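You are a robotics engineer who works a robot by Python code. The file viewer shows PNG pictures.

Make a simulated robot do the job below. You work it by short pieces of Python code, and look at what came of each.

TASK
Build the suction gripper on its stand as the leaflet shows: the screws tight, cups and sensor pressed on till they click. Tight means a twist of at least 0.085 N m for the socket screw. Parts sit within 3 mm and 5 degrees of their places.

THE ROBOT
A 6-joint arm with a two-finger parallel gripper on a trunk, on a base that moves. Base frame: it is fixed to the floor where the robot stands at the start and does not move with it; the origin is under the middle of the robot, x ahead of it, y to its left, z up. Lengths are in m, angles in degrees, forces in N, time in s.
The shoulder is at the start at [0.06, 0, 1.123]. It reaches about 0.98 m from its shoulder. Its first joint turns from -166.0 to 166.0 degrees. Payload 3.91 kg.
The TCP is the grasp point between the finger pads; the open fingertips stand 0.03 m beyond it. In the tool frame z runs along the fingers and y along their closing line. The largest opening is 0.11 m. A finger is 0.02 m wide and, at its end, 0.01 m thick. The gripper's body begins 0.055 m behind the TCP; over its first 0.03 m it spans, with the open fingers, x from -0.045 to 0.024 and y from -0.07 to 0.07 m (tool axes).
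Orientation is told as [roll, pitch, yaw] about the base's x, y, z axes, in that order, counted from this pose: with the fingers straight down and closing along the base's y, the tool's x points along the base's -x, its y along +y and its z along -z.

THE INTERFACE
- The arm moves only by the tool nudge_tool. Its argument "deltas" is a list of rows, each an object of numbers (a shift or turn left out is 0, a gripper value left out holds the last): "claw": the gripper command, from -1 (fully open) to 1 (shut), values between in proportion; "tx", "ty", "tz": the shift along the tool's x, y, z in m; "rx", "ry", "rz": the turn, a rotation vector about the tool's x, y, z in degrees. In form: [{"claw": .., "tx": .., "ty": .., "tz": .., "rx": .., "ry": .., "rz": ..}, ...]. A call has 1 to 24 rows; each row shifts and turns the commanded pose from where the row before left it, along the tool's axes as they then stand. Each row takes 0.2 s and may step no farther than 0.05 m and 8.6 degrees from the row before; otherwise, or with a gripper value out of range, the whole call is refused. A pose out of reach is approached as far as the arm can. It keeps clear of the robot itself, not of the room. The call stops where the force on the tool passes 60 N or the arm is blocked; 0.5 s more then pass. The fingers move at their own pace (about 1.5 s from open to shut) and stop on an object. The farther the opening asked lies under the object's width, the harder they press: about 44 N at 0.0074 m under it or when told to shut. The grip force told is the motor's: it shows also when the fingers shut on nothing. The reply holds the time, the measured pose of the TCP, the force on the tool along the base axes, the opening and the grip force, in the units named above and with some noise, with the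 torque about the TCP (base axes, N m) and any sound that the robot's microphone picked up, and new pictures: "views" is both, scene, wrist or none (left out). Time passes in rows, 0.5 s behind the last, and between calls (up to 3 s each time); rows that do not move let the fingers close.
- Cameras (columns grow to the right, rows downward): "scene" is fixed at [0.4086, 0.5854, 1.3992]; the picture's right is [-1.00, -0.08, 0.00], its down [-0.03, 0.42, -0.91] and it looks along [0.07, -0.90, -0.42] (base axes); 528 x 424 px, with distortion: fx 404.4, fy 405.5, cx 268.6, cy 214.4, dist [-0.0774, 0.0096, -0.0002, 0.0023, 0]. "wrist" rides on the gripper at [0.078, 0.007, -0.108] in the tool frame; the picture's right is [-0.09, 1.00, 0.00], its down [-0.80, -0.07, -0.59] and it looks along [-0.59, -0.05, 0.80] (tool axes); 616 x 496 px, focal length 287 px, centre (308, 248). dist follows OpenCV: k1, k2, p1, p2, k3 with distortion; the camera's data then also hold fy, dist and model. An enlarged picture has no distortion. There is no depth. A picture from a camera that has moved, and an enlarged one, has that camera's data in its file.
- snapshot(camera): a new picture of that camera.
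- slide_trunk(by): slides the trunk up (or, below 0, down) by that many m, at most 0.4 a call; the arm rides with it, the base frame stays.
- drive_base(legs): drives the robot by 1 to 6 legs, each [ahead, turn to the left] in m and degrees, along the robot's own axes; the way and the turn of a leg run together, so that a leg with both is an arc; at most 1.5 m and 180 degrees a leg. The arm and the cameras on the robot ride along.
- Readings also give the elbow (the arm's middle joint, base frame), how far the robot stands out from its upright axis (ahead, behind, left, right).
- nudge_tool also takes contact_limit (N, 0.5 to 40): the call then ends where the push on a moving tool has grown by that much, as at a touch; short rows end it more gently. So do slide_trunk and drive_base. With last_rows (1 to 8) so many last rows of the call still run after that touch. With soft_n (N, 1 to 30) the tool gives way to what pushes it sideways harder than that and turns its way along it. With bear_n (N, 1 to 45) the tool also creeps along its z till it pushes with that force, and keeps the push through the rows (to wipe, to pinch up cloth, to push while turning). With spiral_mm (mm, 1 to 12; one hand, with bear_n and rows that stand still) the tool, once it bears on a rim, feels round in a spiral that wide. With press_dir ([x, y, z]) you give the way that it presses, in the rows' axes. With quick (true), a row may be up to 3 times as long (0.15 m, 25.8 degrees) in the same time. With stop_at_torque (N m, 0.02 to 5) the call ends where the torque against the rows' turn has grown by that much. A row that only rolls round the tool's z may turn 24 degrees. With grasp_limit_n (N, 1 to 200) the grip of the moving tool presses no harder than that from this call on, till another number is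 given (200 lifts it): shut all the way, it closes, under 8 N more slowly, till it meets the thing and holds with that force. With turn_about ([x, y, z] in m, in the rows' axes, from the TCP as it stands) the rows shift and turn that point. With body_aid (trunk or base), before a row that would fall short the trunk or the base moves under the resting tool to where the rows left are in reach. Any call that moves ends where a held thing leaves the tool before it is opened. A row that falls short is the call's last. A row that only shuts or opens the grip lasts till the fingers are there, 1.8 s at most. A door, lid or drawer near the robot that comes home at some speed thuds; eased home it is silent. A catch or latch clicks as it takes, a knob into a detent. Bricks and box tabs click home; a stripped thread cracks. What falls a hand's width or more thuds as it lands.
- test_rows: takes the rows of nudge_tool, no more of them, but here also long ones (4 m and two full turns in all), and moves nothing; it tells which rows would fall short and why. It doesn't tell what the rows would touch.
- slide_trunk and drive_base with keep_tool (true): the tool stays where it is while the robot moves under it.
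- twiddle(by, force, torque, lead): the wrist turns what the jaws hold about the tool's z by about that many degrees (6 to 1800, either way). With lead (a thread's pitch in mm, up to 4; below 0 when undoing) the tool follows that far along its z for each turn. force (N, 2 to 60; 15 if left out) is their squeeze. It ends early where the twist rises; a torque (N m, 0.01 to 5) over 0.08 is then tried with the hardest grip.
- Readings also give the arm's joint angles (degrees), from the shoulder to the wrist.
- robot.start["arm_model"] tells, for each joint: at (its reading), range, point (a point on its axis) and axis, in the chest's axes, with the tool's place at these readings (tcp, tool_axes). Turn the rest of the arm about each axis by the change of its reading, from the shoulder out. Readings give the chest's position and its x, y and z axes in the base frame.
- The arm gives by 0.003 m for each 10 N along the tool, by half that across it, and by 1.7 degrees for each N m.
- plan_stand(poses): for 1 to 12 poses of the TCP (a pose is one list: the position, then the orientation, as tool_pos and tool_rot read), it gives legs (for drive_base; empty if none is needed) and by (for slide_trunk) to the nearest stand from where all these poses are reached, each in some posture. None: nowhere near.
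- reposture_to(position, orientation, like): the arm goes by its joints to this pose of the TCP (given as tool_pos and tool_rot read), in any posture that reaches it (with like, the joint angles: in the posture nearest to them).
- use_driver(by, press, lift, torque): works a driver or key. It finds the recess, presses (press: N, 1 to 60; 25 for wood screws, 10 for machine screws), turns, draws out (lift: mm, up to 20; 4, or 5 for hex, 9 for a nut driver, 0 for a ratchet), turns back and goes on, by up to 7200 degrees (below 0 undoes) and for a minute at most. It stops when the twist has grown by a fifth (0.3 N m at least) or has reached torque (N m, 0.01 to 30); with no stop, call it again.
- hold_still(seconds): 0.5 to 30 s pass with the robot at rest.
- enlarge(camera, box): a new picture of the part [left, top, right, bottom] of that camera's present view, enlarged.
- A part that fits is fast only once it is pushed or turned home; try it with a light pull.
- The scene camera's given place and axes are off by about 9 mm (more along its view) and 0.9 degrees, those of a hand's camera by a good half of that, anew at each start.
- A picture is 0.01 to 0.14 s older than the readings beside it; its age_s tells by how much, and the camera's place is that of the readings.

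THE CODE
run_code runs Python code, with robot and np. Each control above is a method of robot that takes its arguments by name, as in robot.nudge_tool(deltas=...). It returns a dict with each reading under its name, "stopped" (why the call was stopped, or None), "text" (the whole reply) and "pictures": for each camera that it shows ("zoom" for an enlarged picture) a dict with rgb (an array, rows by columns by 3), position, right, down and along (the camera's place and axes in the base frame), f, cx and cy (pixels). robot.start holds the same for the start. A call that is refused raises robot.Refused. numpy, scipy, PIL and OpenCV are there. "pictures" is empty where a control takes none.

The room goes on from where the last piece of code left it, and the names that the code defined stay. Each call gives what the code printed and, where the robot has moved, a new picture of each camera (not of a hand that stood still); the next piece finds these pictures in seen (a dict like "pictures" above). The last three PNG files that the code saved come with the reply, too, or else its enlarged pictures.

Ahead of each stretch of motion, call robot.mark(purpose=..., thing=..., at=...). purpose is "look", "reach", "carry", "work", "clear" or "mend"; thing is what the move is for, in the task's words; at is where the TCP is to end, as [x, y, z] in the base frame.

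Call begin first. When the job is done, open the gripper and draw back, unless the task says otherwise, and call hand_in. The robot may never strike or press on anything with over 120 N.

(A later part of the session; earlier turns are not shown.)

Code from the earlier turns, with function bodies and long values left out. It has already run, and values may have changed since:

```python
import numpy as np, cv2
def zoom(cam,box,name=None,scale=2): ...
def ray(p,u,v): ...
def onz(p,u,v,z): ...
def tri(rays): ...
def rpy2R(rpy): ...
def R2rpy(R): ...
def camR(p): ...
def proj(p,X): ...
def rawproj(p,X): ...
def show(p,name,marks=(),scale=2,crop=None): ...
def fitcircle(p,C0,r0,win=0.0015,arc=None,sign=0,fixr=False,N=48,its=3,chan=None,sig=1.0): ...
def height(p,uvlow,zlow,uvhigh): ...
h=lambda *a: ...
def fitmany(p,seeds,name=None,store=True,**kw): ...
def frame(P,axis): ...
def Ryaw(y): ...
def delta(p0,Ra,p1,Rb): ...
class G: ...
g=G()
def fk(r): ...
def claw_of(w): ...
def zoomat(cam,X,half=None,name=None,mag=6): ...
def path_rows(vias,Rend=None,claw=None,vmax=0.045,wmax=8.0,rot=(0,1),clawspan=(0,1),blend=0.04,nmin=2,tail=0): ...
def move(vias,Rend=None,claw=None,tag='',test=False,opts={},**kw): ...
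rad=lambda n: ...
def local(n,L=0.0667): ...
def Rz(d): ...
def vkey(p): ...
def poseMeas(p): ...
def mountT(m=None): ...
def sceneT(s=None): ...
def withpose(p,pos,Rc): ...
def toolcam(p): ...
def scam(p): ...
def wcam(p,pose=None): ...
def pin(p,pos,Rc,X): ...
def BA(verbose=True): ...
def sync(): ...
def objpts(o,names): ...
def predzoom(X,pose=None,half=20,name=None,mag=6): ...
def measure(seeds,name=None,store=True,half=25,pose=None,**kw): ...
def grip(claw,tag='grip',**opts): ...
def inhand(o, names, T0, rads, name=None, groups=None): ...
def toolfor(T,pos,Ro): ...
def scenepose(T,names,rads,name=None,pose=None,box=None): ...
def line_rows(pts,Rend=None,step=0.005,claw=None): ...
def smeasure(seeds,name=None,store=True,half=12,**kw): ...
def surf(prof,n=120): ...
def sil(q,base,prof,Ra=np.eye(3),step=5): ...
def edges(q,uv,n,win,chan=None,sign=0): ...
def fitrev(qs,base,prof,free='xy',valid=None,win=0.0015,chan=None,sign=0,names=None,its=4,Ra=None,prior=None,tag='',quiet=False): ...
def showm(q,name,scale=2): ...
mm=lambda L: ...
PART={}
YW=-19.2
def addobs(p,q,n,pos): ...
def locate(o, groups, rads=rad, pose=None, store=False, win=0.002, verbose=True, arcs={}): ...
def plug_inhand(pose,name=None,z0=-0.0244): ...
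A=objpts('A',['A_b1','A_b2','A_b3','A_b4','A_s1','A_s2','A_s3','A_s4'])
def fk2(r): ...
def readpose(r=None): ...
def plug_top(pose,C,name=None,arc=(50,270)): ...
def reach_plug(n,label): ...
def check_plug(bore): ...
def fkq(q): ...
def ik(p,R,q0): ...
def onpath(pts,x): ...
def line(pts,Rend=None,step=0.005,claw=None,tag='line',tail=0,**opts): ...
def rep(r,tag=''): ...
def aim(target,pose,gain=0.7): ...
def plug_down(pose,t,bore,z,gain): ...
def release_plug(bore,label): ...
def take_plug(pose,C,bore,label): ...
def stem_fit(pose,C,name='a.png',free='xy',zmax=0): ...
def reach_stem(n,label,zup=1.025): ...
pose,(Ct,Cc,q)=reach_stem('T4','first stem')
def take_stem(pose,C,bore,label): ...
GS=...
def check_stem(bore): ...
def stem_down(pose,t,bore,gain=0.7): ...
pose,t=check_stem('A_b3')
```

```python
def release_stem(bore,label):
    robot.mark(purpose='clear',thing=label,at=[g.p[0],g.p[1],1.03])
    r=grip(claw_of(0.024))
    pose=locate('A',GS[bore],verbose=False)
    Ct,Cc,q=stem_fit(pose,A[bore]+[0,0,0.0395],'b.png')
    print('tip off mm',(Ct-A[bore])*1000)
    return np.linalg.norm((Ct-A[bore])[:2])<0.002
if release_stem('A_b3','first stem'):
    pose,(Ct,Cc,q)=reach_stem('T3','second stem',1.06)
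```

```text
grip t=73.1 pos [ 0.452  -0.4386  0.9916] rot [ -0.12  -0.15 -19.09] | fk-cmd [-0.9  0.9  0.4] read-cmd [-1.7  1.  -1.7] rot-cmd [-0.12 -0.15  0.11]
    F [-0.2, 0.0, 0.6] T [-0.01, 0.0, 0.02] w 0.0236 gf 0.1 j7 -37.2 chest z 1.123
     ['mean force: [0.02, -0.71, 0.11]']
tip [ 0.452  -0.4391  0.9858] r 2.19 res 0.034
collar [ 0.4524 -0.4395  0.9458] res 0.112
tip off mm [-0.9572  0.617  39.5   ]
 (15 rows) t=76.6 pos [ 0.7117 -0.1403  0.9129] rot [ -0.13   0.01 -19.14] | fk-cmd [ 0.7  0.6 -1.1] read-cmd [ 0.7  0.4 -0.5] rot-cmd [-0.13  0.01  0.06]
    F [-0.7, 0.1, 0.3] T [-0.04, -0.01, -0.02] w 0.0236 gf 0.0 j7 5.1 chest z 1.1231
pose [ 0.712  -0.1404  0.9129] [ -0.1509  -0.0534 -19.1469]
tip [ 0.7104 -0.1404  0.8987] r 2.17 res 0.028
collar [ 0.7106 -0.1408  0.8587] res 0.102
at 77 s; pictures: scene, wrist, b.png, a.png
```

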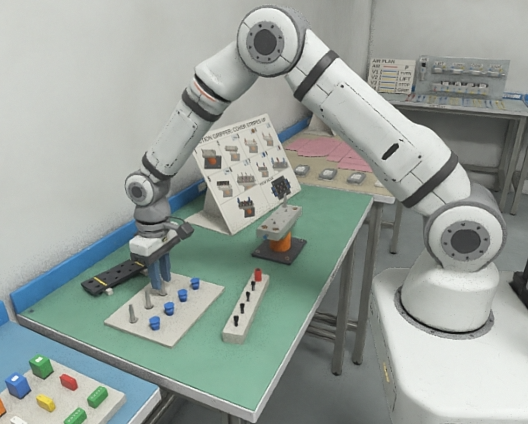

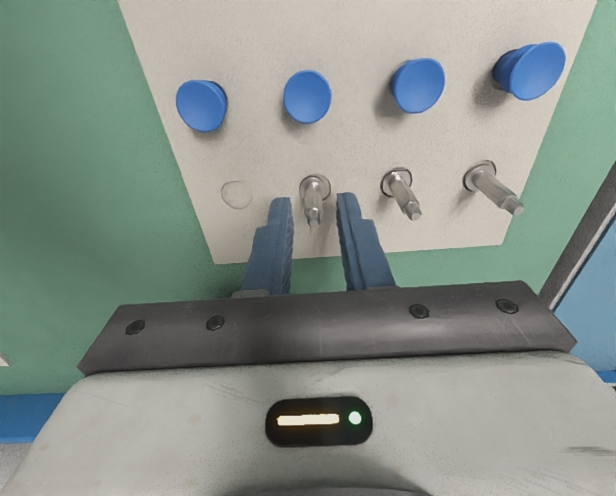

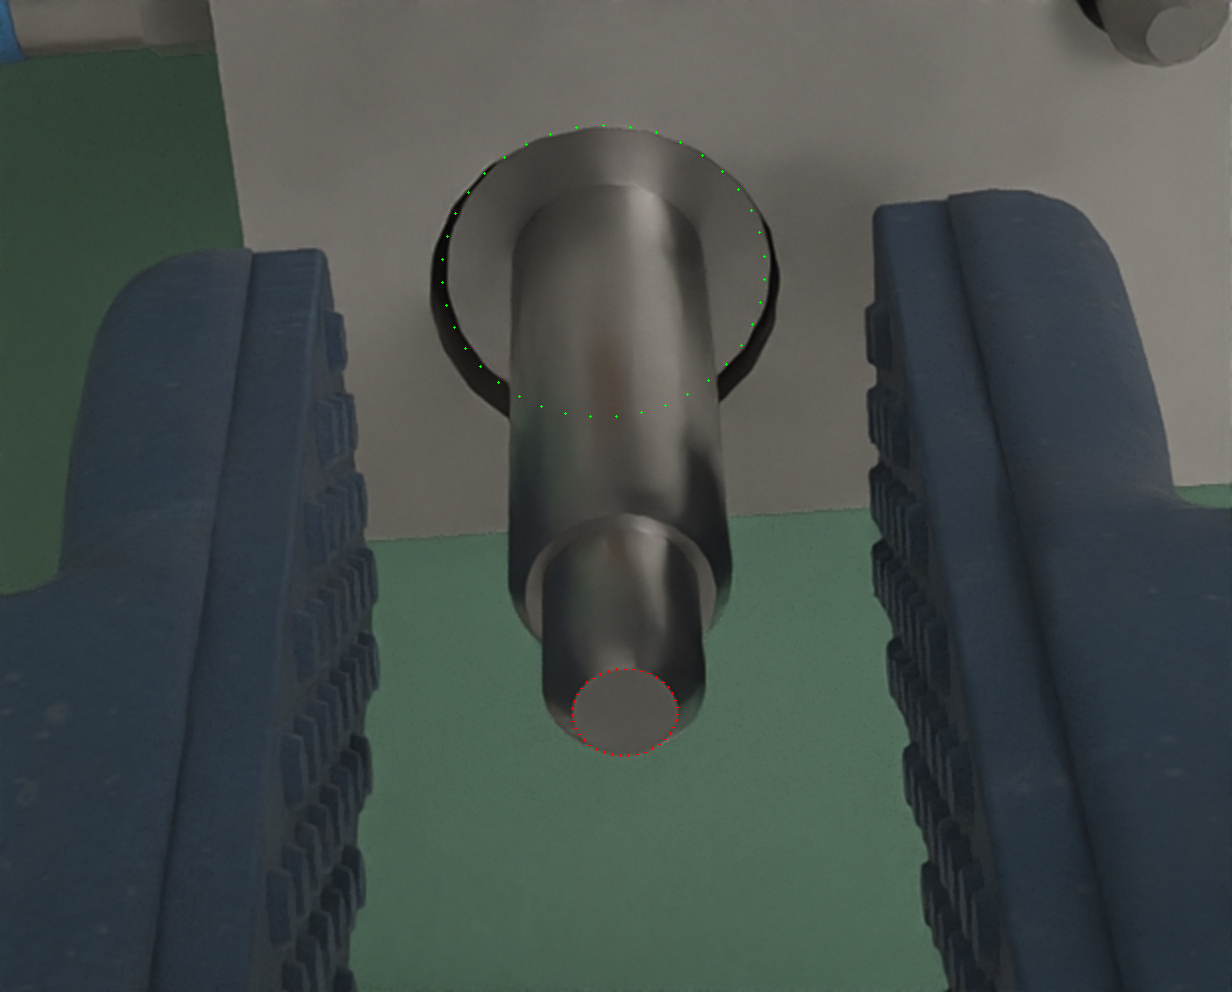

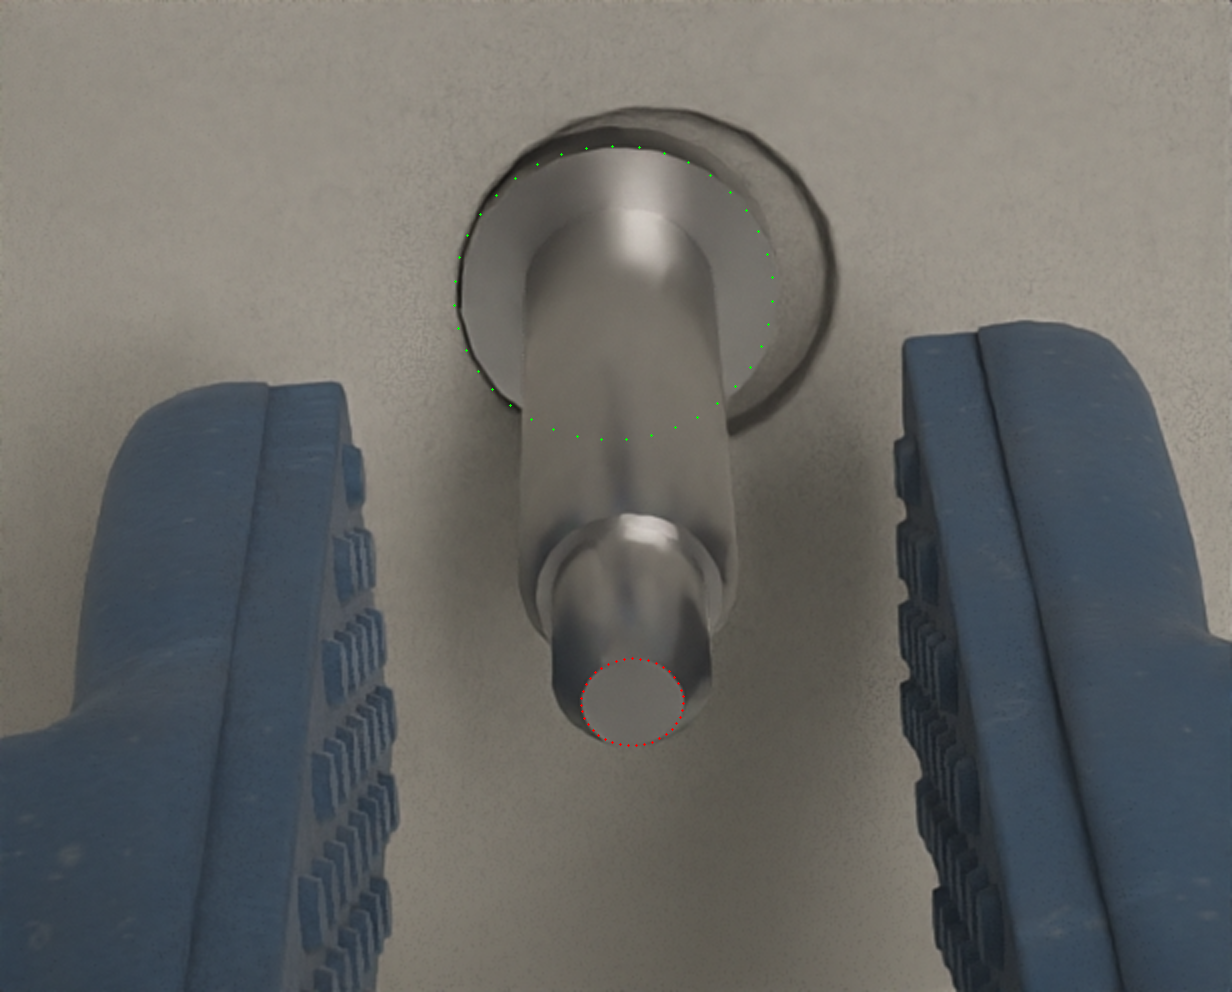

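```python
take_stem(pose,(Ct+Cc)/2+[0.0002,0,0],'A_b4','second stem')
pose,t=check_stem('A_b4')
```

```text
line (2 rows) t=77.4 pos [ 0.7112 -0.1412  0.9044] rot [ -0.12  -0.09 -19.14] | fk-cmd [ 1.2 -0.2 -0.4] read-cmd [ 1.3  0.4 -0.8] rot-cmd [-0.12 -0.09  0.06]
    F [-0.3, 0.0, 0.2] T [-0.03, 0.02, 0.0] w 0.0236 gf 0.0 j7 5.0 chest z 1.1231
grip t=78.7 pos [ 0.7114 -0.1405  0.9055] rot [ -0.18  -0.1  -19.06] | fk-cmd [1.5 0.5 0.7] read-cmd [ 1.4  1.2 -0.1] rot-cmd [-0.18 -0.1   0.14]
    F [0.9, 0.5, 0.2] T [0.02, 0.03, 0.03] w 0.0085 gf 26.5 j7 5.1 chest z 1.123
     ['mean force: [-0.14, -0.03, 0.16]']
 (16 rows) t=82.3 pos [ 0.4254 -0.4293  0.9981] rot [ -0.17  -0.09 -19.02] | fk-cmd [ 0.8  0.5 -0.4] read-cmd [ 0.2  0.4 -2.1] rot-cmd [-0.17 -0.09  0.18]
    F [-0.4, -0.6, 0.1] T [0.02, -0.04, -0.04] w 0.0085 gf 26.6 j7 -39.1 chest z 1.1231
located [ 0.4254 -0.4295  0.998 ] [ -0.18  -0.08 -19.02] shift [-0.03 -0.11  0.31] [ 0.01 -0.    0.05] n 4 cost 0.6
tip [ 0.4258 -0.4298  0.9913] r 2.20 res 0.017
collar [ 0.4259 -0.4299  0.9513] res 0.039
collar top in tool [-0.5248 -0.0858 46.7124] off bore [ 1.1987 -0.1529  4.9827]
at 82 s; pictures: scene, wrist, a.png
```

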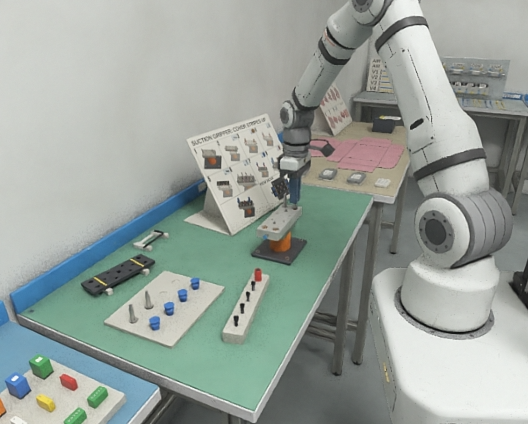

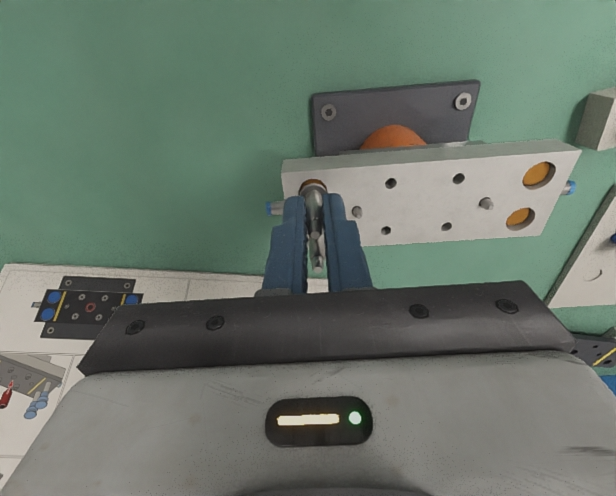

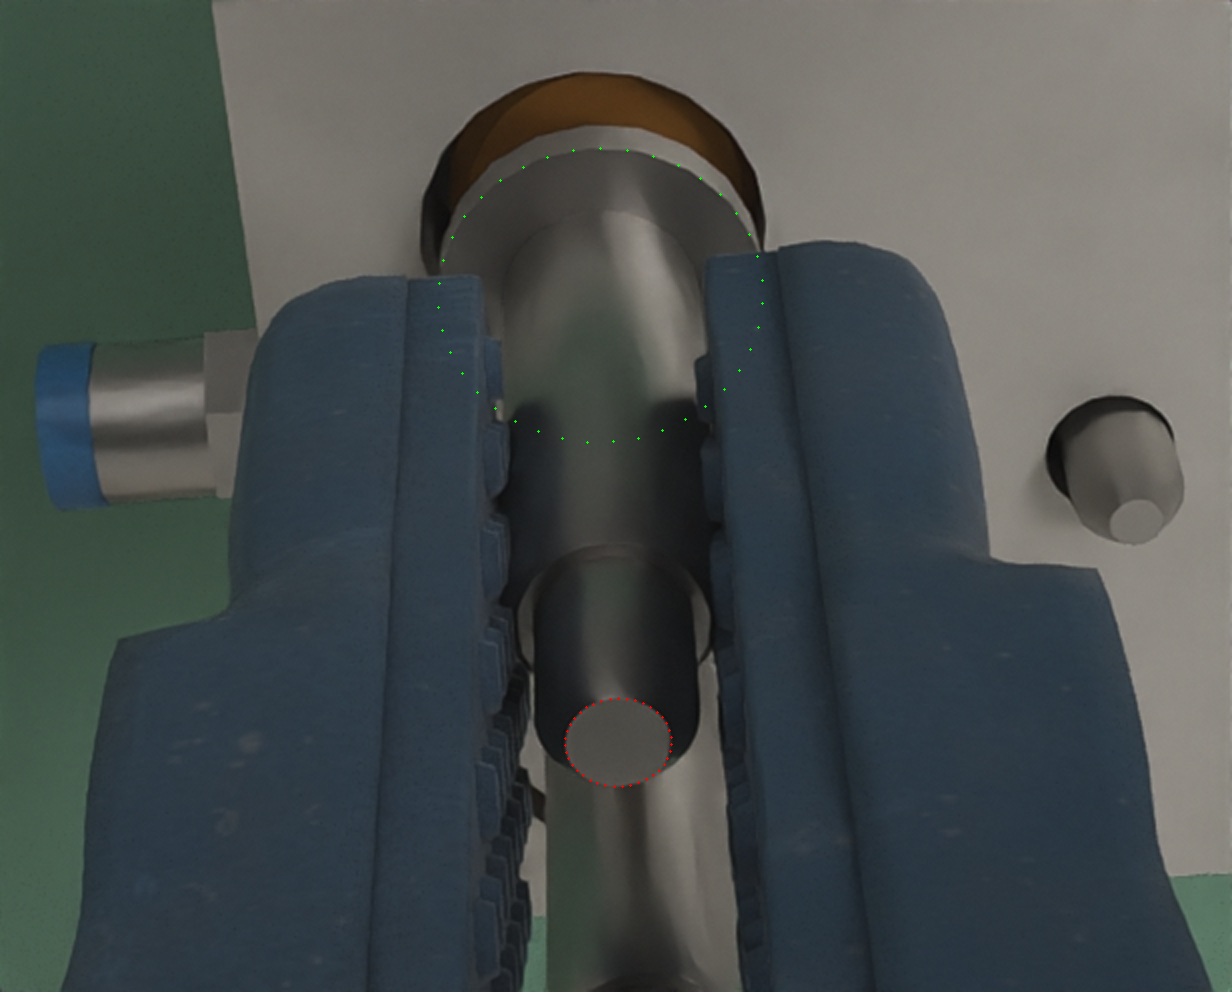

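```python
g.zg=0.9046
t=np.array([-0.0003,-0.0001,0.0459])
def stem_down(pose,t,bore,gain=0.7):
    T=A[bore];tp=T-pose[1]@(t+[0.0001,0,0])
    zc=T[2]-0.0012+t[2]
    return line([aim([tp[0],tp[1],min(pose[0][2]-0.001,zc+0.0062)],pose,gain),aim([tp[0],tp[1],zc],pose,gain)],Ryaw(YW),contact_limit=3,step=0.003)
r=stem_down(pose,t,'A_b4')
pose,t=check_stem('A_b4')
```

```text
line (3 rows) t=83.3 pos [ 0.4239 -0.4297  0.9916] rot [ -0.13  -0.15 -19.09] | fk-cmd [-0.1 -0.   0.3] read-cmd [ 0.7 -0.1 -1.4] rot-cmd [-0.13 -0.15  0.11]
    F [-0.1, -0.5, 1.2] T [-0.03, -0.06, 0.01] w 0.0085 gf 26.6 j7 -39.3 chest z 1.1231
located [ 0.4241 -0.4294  0.9914] [ -0.15  -0.13 -19.01] shift [-0.22  0.25  0.15] [-0.01  0.    0.1 ] n 4 cost 1.0
tip [ 0.424  -0.4295  0.9855] r 2.19 res 0.016
collar [ 0.4243 -0.4296  0.9455] res 0.117
collar top in tool [-0.0513 -0.0081 45.9004] off bore [-0.402   0.1786 -0.856 ]
at 83 s; pictures: scene, wrist, a.png
```

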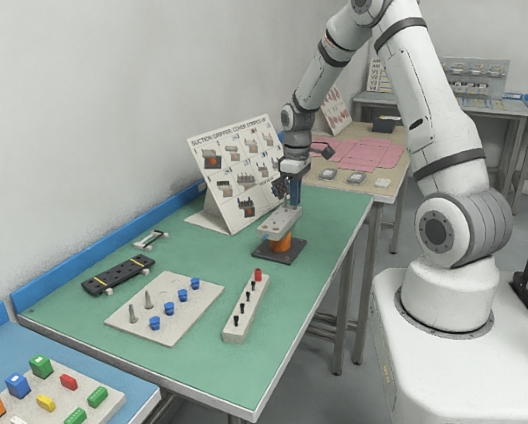

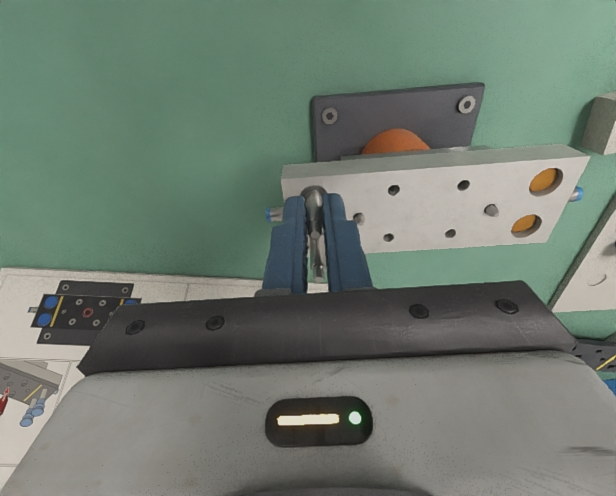

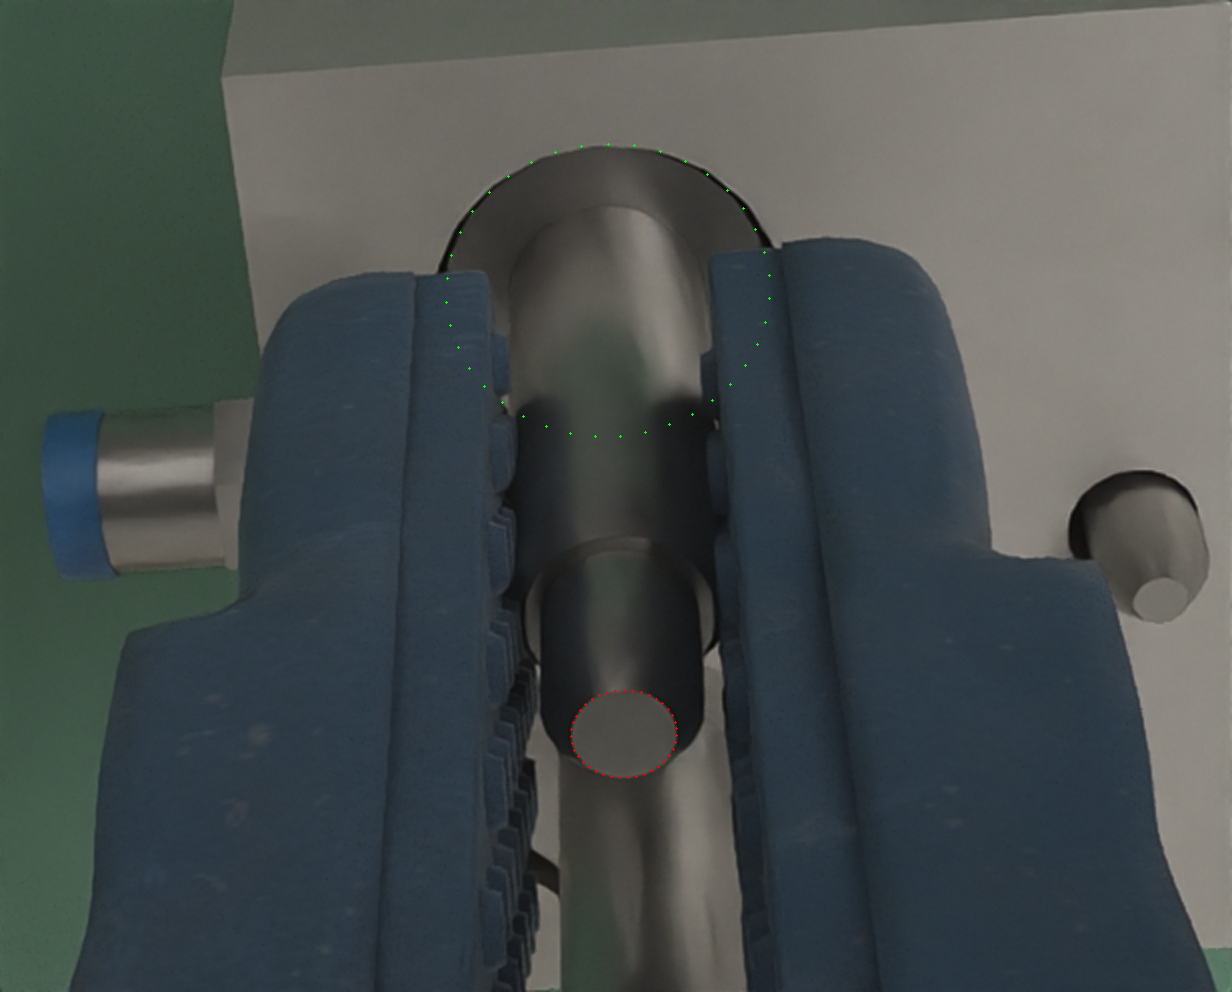

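```python
if release_stem('A_b4','second stem'):
    pose,(Ct,Cc,q)=reach_stem('T2','third stem',1.06)
```

```text
grip t=84.1 pos [ 0.4239 -0.4297  0.9915] rot [ -0.13  -0.14 -19.09] | fk-cmd [-0.1 -0.   0.2] read-cmd [ 0.7 -0.1 -1.6] rot-cmd [-0.13 -0.14  0.11]
    F [-0.4, -0.4, 0.5] T [0.0, 0.0, 0.03] w 0.0236 gf 0.1 j7 -39.3 chest z 1.123
     ['mean force: [0.27, -0.11, 0.38]']
tip [ 0.4237 -0.4295  0.9858] r 2.19 res 0.038
collar [ 0.4241 -0.4296  0.9458] res 0.119
tip off mm [-0.9771  0.2556 39.5   ]
 (16 rows) t=87.8 pos [ 0.7289 -0.092   0.9134] rot [ -0.16  -0.22 -18.96] | fk-cmd [ 1.   0.1 -0.6] read-cmd [ 1.7  0.3 -1.6] rot-cmd [-0.16 -0.22  0.24]
    F [-0.4, 0.7, 0.5] T [-0.02, 0.02, 0.0] w 0.0236 gf 0.1 j7 10.1 chest z 1.1231
pose [ 0.729  -0.0919  0.913 ] [ -0.152   -0.165  -19.0408]
tip [ 0.729  -0.092   0.8987] r 2.19 res 0.026
collar [ 0.7293 -0.0921  0.8587] res 0.028
at 88 s; pictures: scene, wrist, b.png, a.png
```

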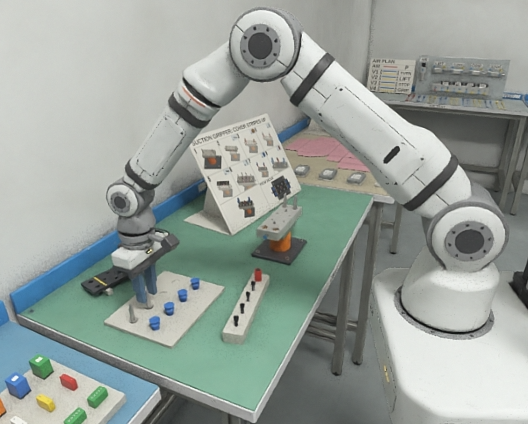

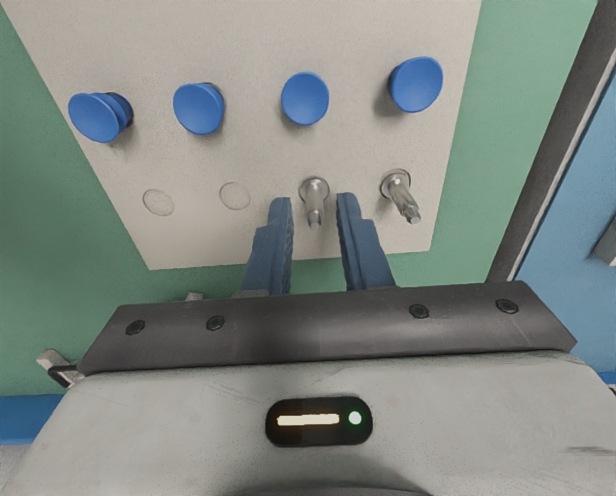

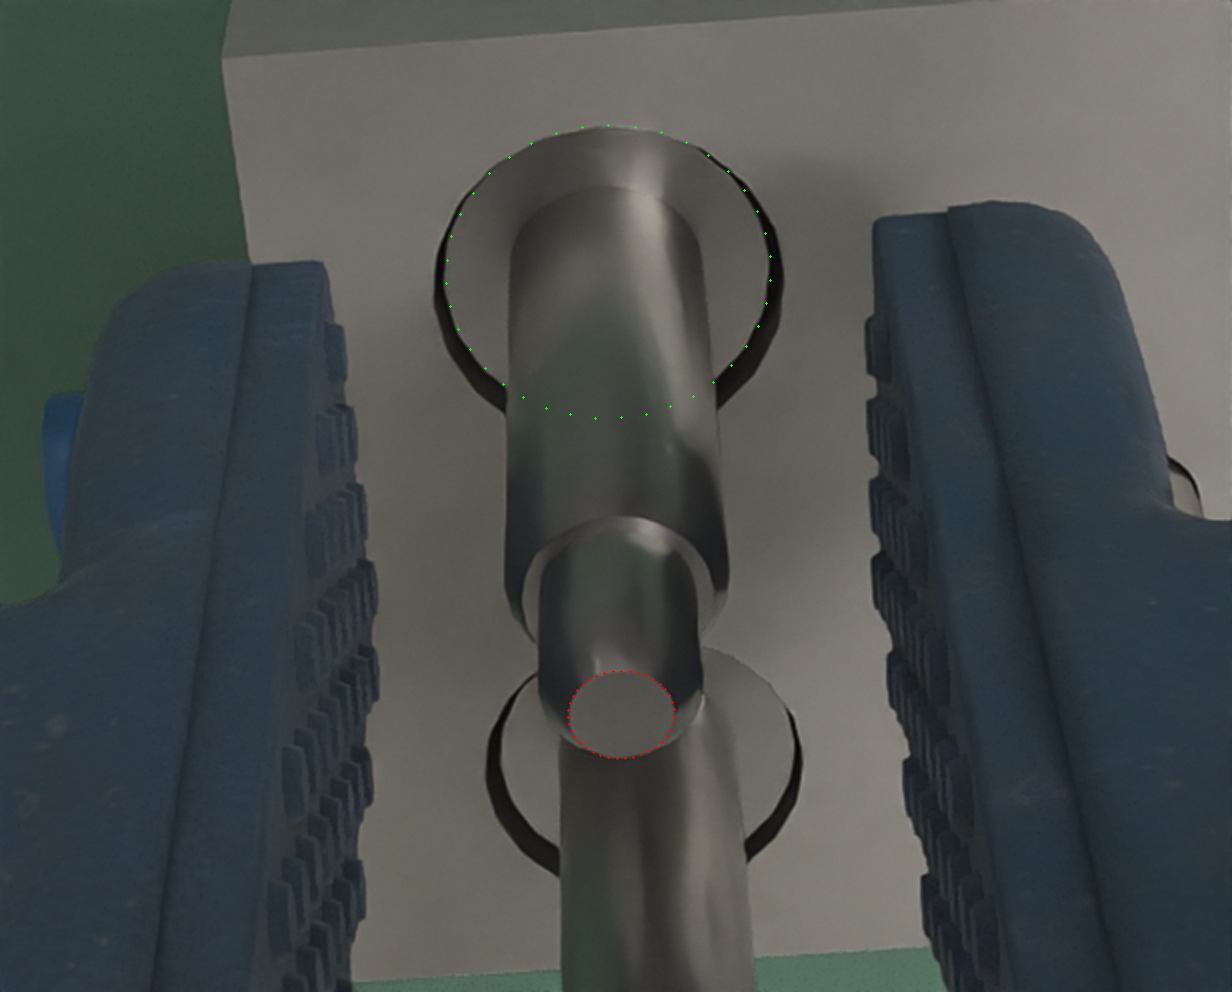

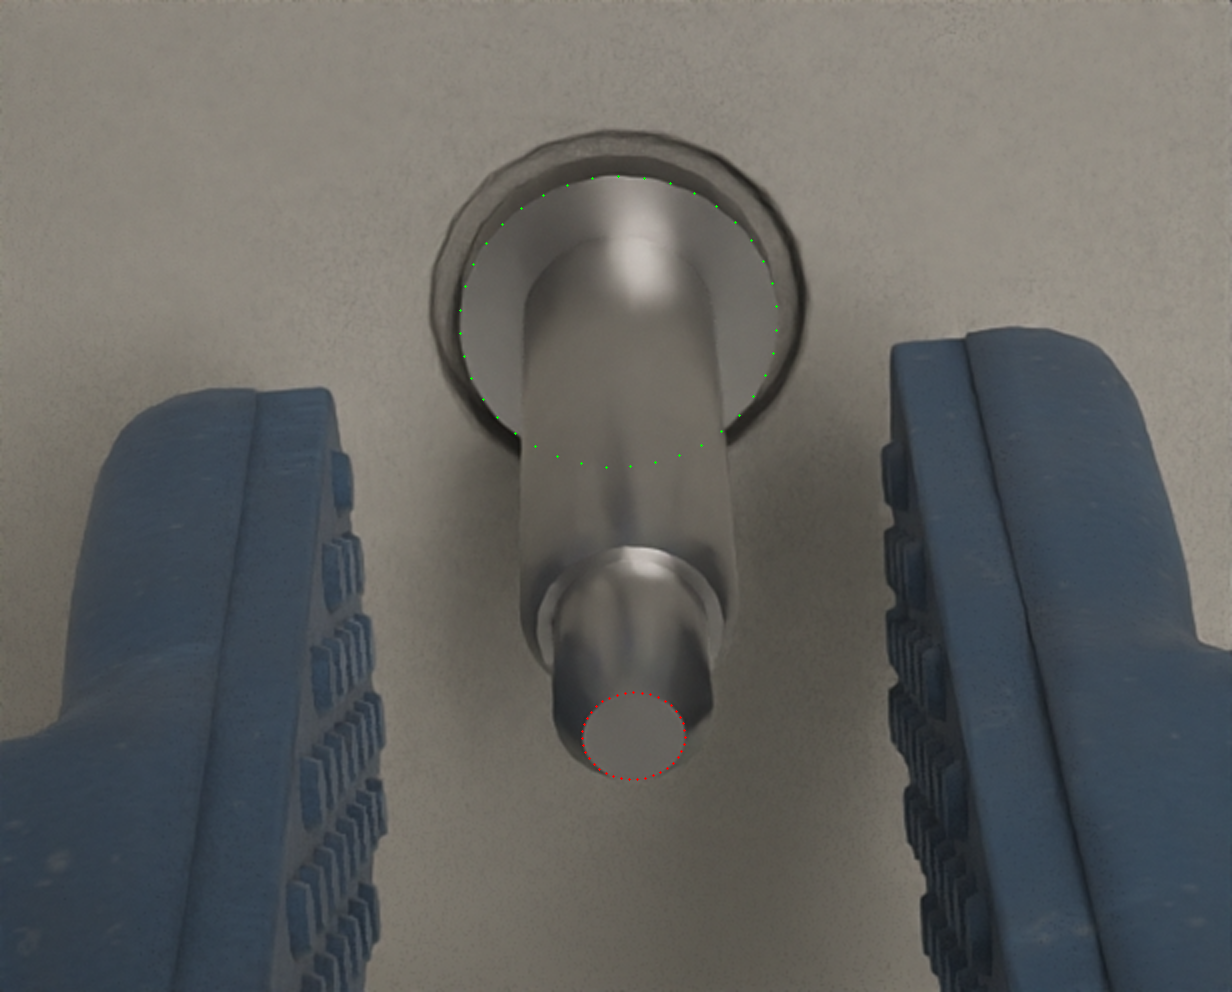

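```python
def take_stem(pose,C,bore,label):
    r=line([aim([C[0],C[1],0.904],pose,0.7)],Ryaw(YW),contact_limit=4)
    r=grip(1.0,grasp_limit_n=20)
    assert 0.008<r['gripper_width']<0.011
    g.zg=(readpose()[0][2]+0.904)/2
    T=A[bore]
    robot.mark(purpose='carry',thing=label+' onto its plug',at=[T[0],T[1],0.990])
    r=move([[g.p[0],g.p[1],1.01],[T[0],T[1],1.055],[T[0],T[1],1.0]],Ryaw(YW),blend=0.035)
take_stem(pose,(Ct+Cc)/2,'A_b1','third stem')
pose,t=check_stem('A_b1')
```

```text
line (2 rows) t=88.7 pos [ 0.729  -0.091   0.9036] rot [ -0.18  -0.1  -19.06] | fk-cmd [ 0.6  1.2 -1.1] read-cmd [ 0.3  1.1 -0.7] rot-cmd [-0.18 -0.1   0.14]
    F [-0.8, 0.6, 0.1] T [-0.02, 0.01, 0.0] w 0.0236 gf 0.0 j7 10.3 chest z 1.1231
grip t=89.8 pos [ 0.7287 -0.091   0.9037] rot [ -0.19  -0.02 -19.06] | fk-cmd [ 0.3  1.2 -1. ] read-cmd [ 0.2  1.  -0.4] rot-cmd [-0.19 -0.02  0.14]
    F [0.0, -0.5, 0.2] T [-0.03, -0.04, -0.03] w 0.0086 gf 25.4 j7 10.3 chest z 1.1231
     ['mean force: [-0.04, 0.13, -0.18]']
 (14 rows) t=93.1 pos [ 0.498  -0.313   1.0008] rot [ -0.12   0.07 -19.14] | fk-cmd [0.9 0.1 0.8] read-cmd [2.  0.1 0.2] rot-cmd [-0.12  0.07  0.06]
    F [0.2, 0.0, 0.2] T [-0.01, 0.03, 0.01] w 0.0085 gf 24.3 j7 -23.4 chest z 1.1231
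located [ 0.4983 -0.3128  1.0013] [ -0.2    0.03 -19.02] shift [-0.3   0.05  0.38] [-0.01  0.01  0.1 ] n 4 cost 1.3
tip [ 0.4976 -0.3128  0.9961] r 2.19 res 0.028
collar [ 0.4978 -0.3129  0.9561] res 0.033
collar top in tool [ 0.3428 -0.0711 45.2173] off bore [0.7285 0.2334 9.7313]
at 93 s; pictures: scene, wrist, a.png
```

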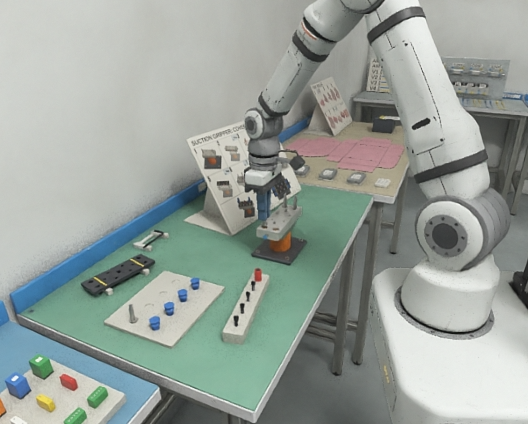

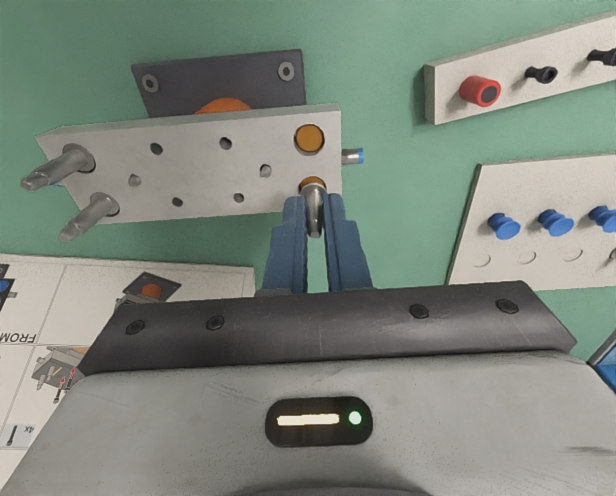

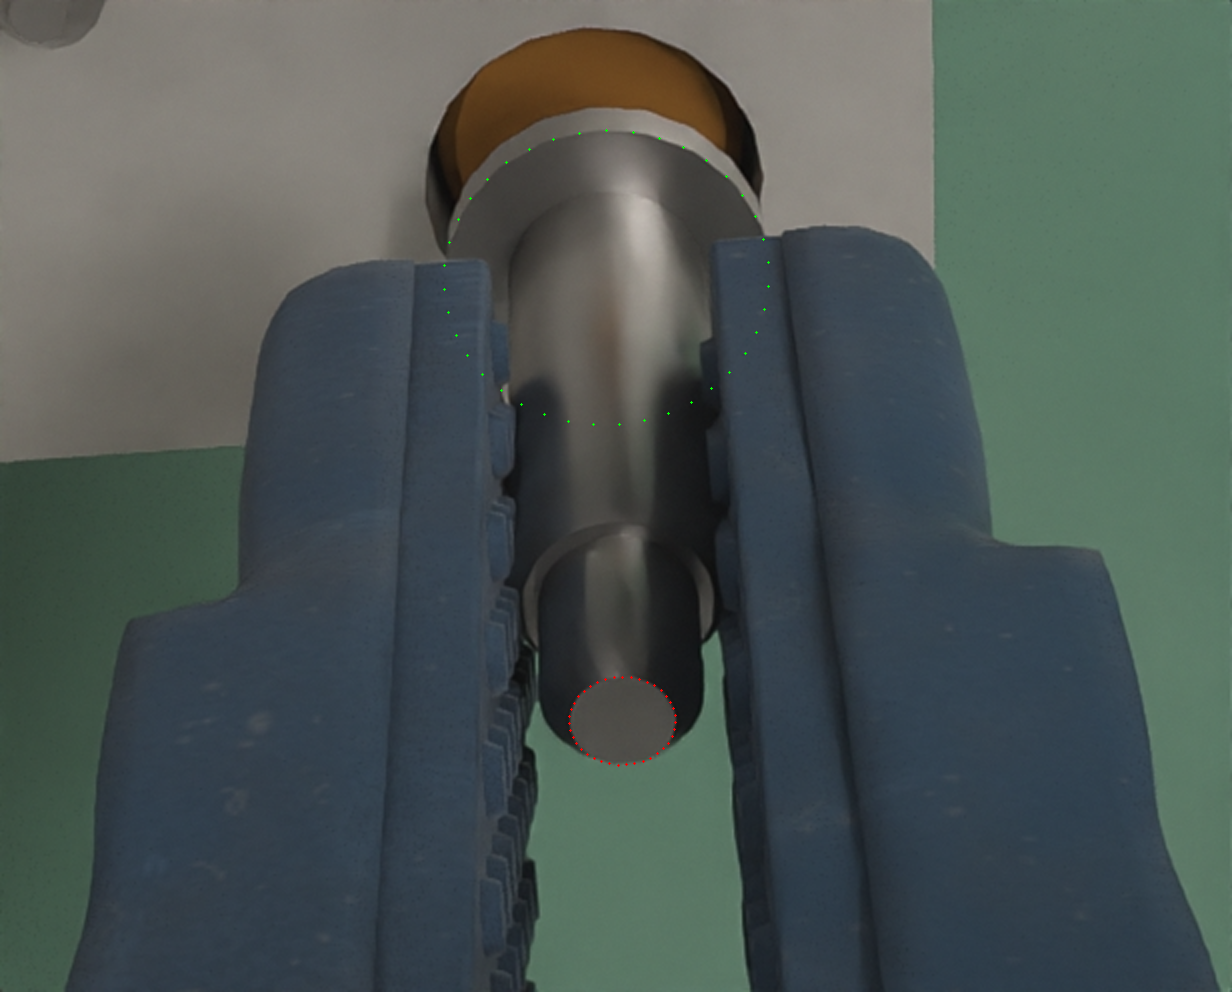

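```python
r=stem_down(pose,t,'A_b1',0.5)
pose,t=check_stem('A_b1')
```

```text
line (5 rows) t=94.4 pos [ 0.4982 -0.3132  0.9914] rot [ -0.15  -0.03 -19.03] | fk-cmd [1.2 0.1 1.7] read-cmd [0.2 0.5 1.2] rot-cmd [-0.15 -0.03  0.17]
    F [-0.1, -0.1, -0.4] T [0.0, 0.01, 0.04] w 0.0085 gf 24.6 j7 -23.5 chest z 1.123
located [ 0.4978 -0.3134  0.9912] [ -0.21  -0.03 -19.01] shift [-0.33 -0.32 -0.18] [0.   0.01 0.07] n 4 cost 0.9
tip [ 0.4971 -0.3134  0.986 ] r 2.20 res 0.027
collar [ 0.4965 -0.3129  0.946 ] res 0.100
collar top in tool [ 1.3391  0.203  45.2154] off bore [-0.5694  0.2029 -0.3392]
at 94 s; pictures: scene, wrist, a.png
```

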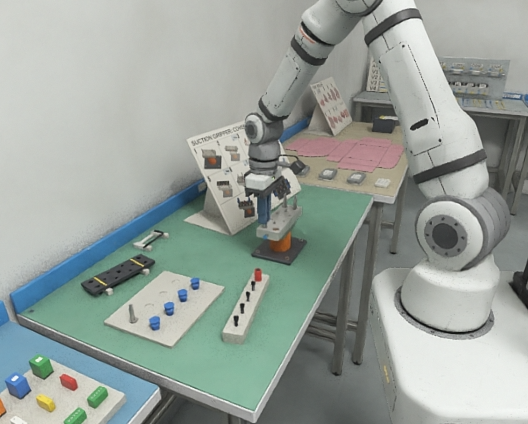

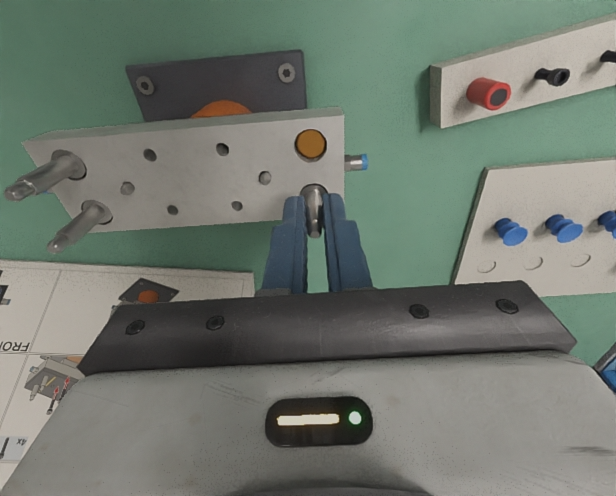

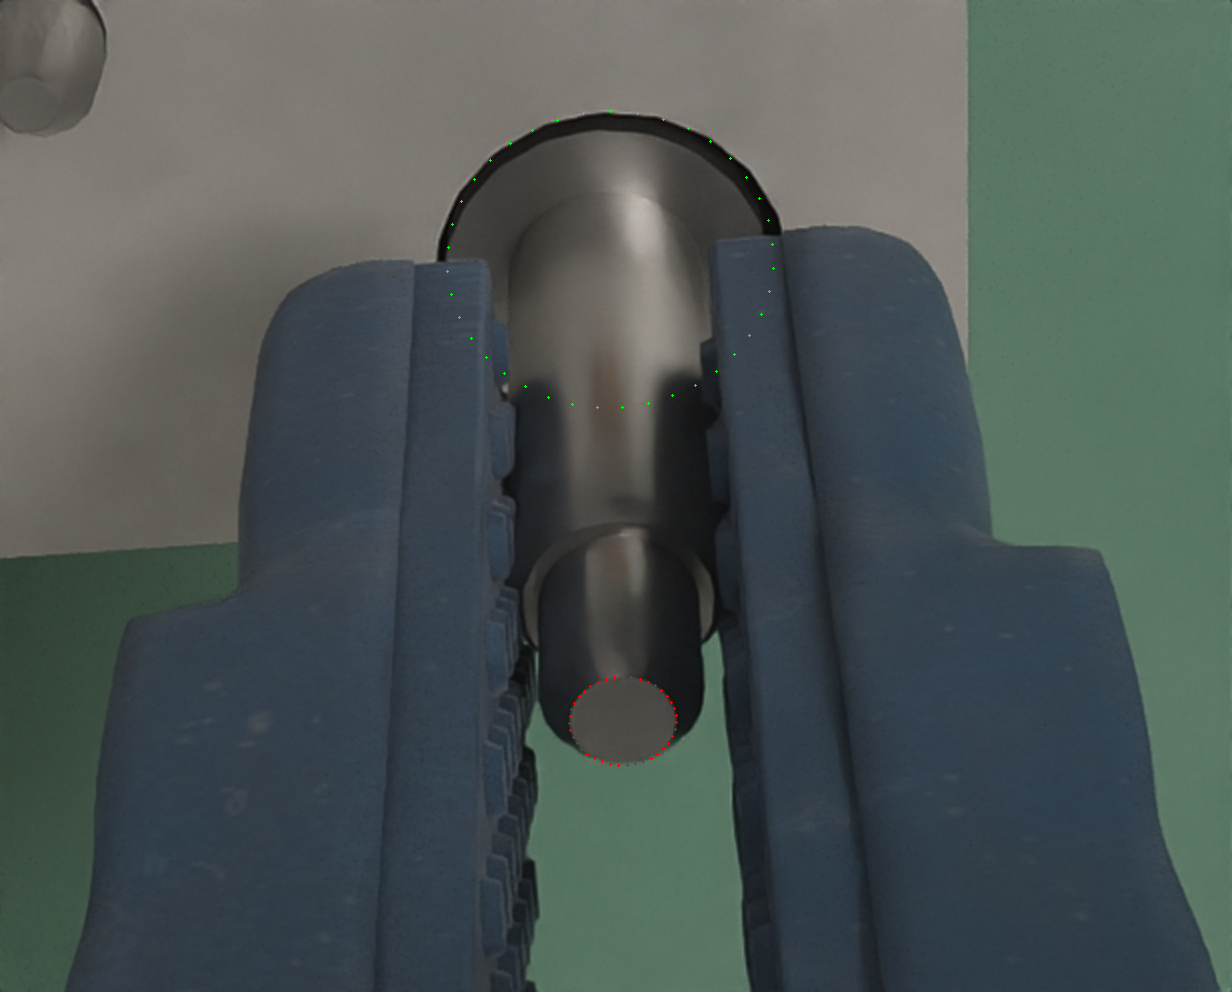

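```python
if release_stem('A_b1','third stem'):
    pose,(Ct,Cc,q)=reach_stem('T1','fourth stem',1.06)
```

```text
grip t=95.2 pos [ 0.4983 -0.3133  0.9907] rot [ -0.15  -0.03 -19.03] | fk-cmd [ 1.3 -0.   1. ] read-cmd [0.3 0.7 1. ] rot-cmd [-0.15 -0.03  0.17]
    F [0.0, 1.2, 0.3] T [0.02, 0.0, 0.03] w 0.0234 gf 0.1 j7 -23.5 chest z 1.123
     ['mean force: [-0.12, -0.03, 0.05]']
tip [ 0.4971 -0.3131  0.9858] r 2.19 res 0.039
collar [ 0.4966 -0.313   0.9458] res 0.100
tip off mm [-0.0325  0.0648 39.5   ]
 (15 rows) t=98.7 pos [ 0.746  -0.045   0.9143] rot [ -0.22   0.06 -19.07] | fk-cmd [ 0.7 -0.2  0.3] read-cmd [ 2.  -0.9  0.9] rot-cmd [-0.22  0.06  0.13]
    F [-0.1, -0.4, 0.2] T [0.0, -0.01, -0.02] w 0.0234 gf 0.1 j7 15.0 chest z 1.1231
pose [ 0.7463 -0.0451  0.9144] [ -0.248    0.0265 -19.1079]
tip [ 0.7452 -0.0447  0.8987] r 2.23 res 0.047
collar [ 0.7454 -0.0449  0.8587] res 0.044
at 99 s; pictures: scene, wrist, b.png, a.png
```

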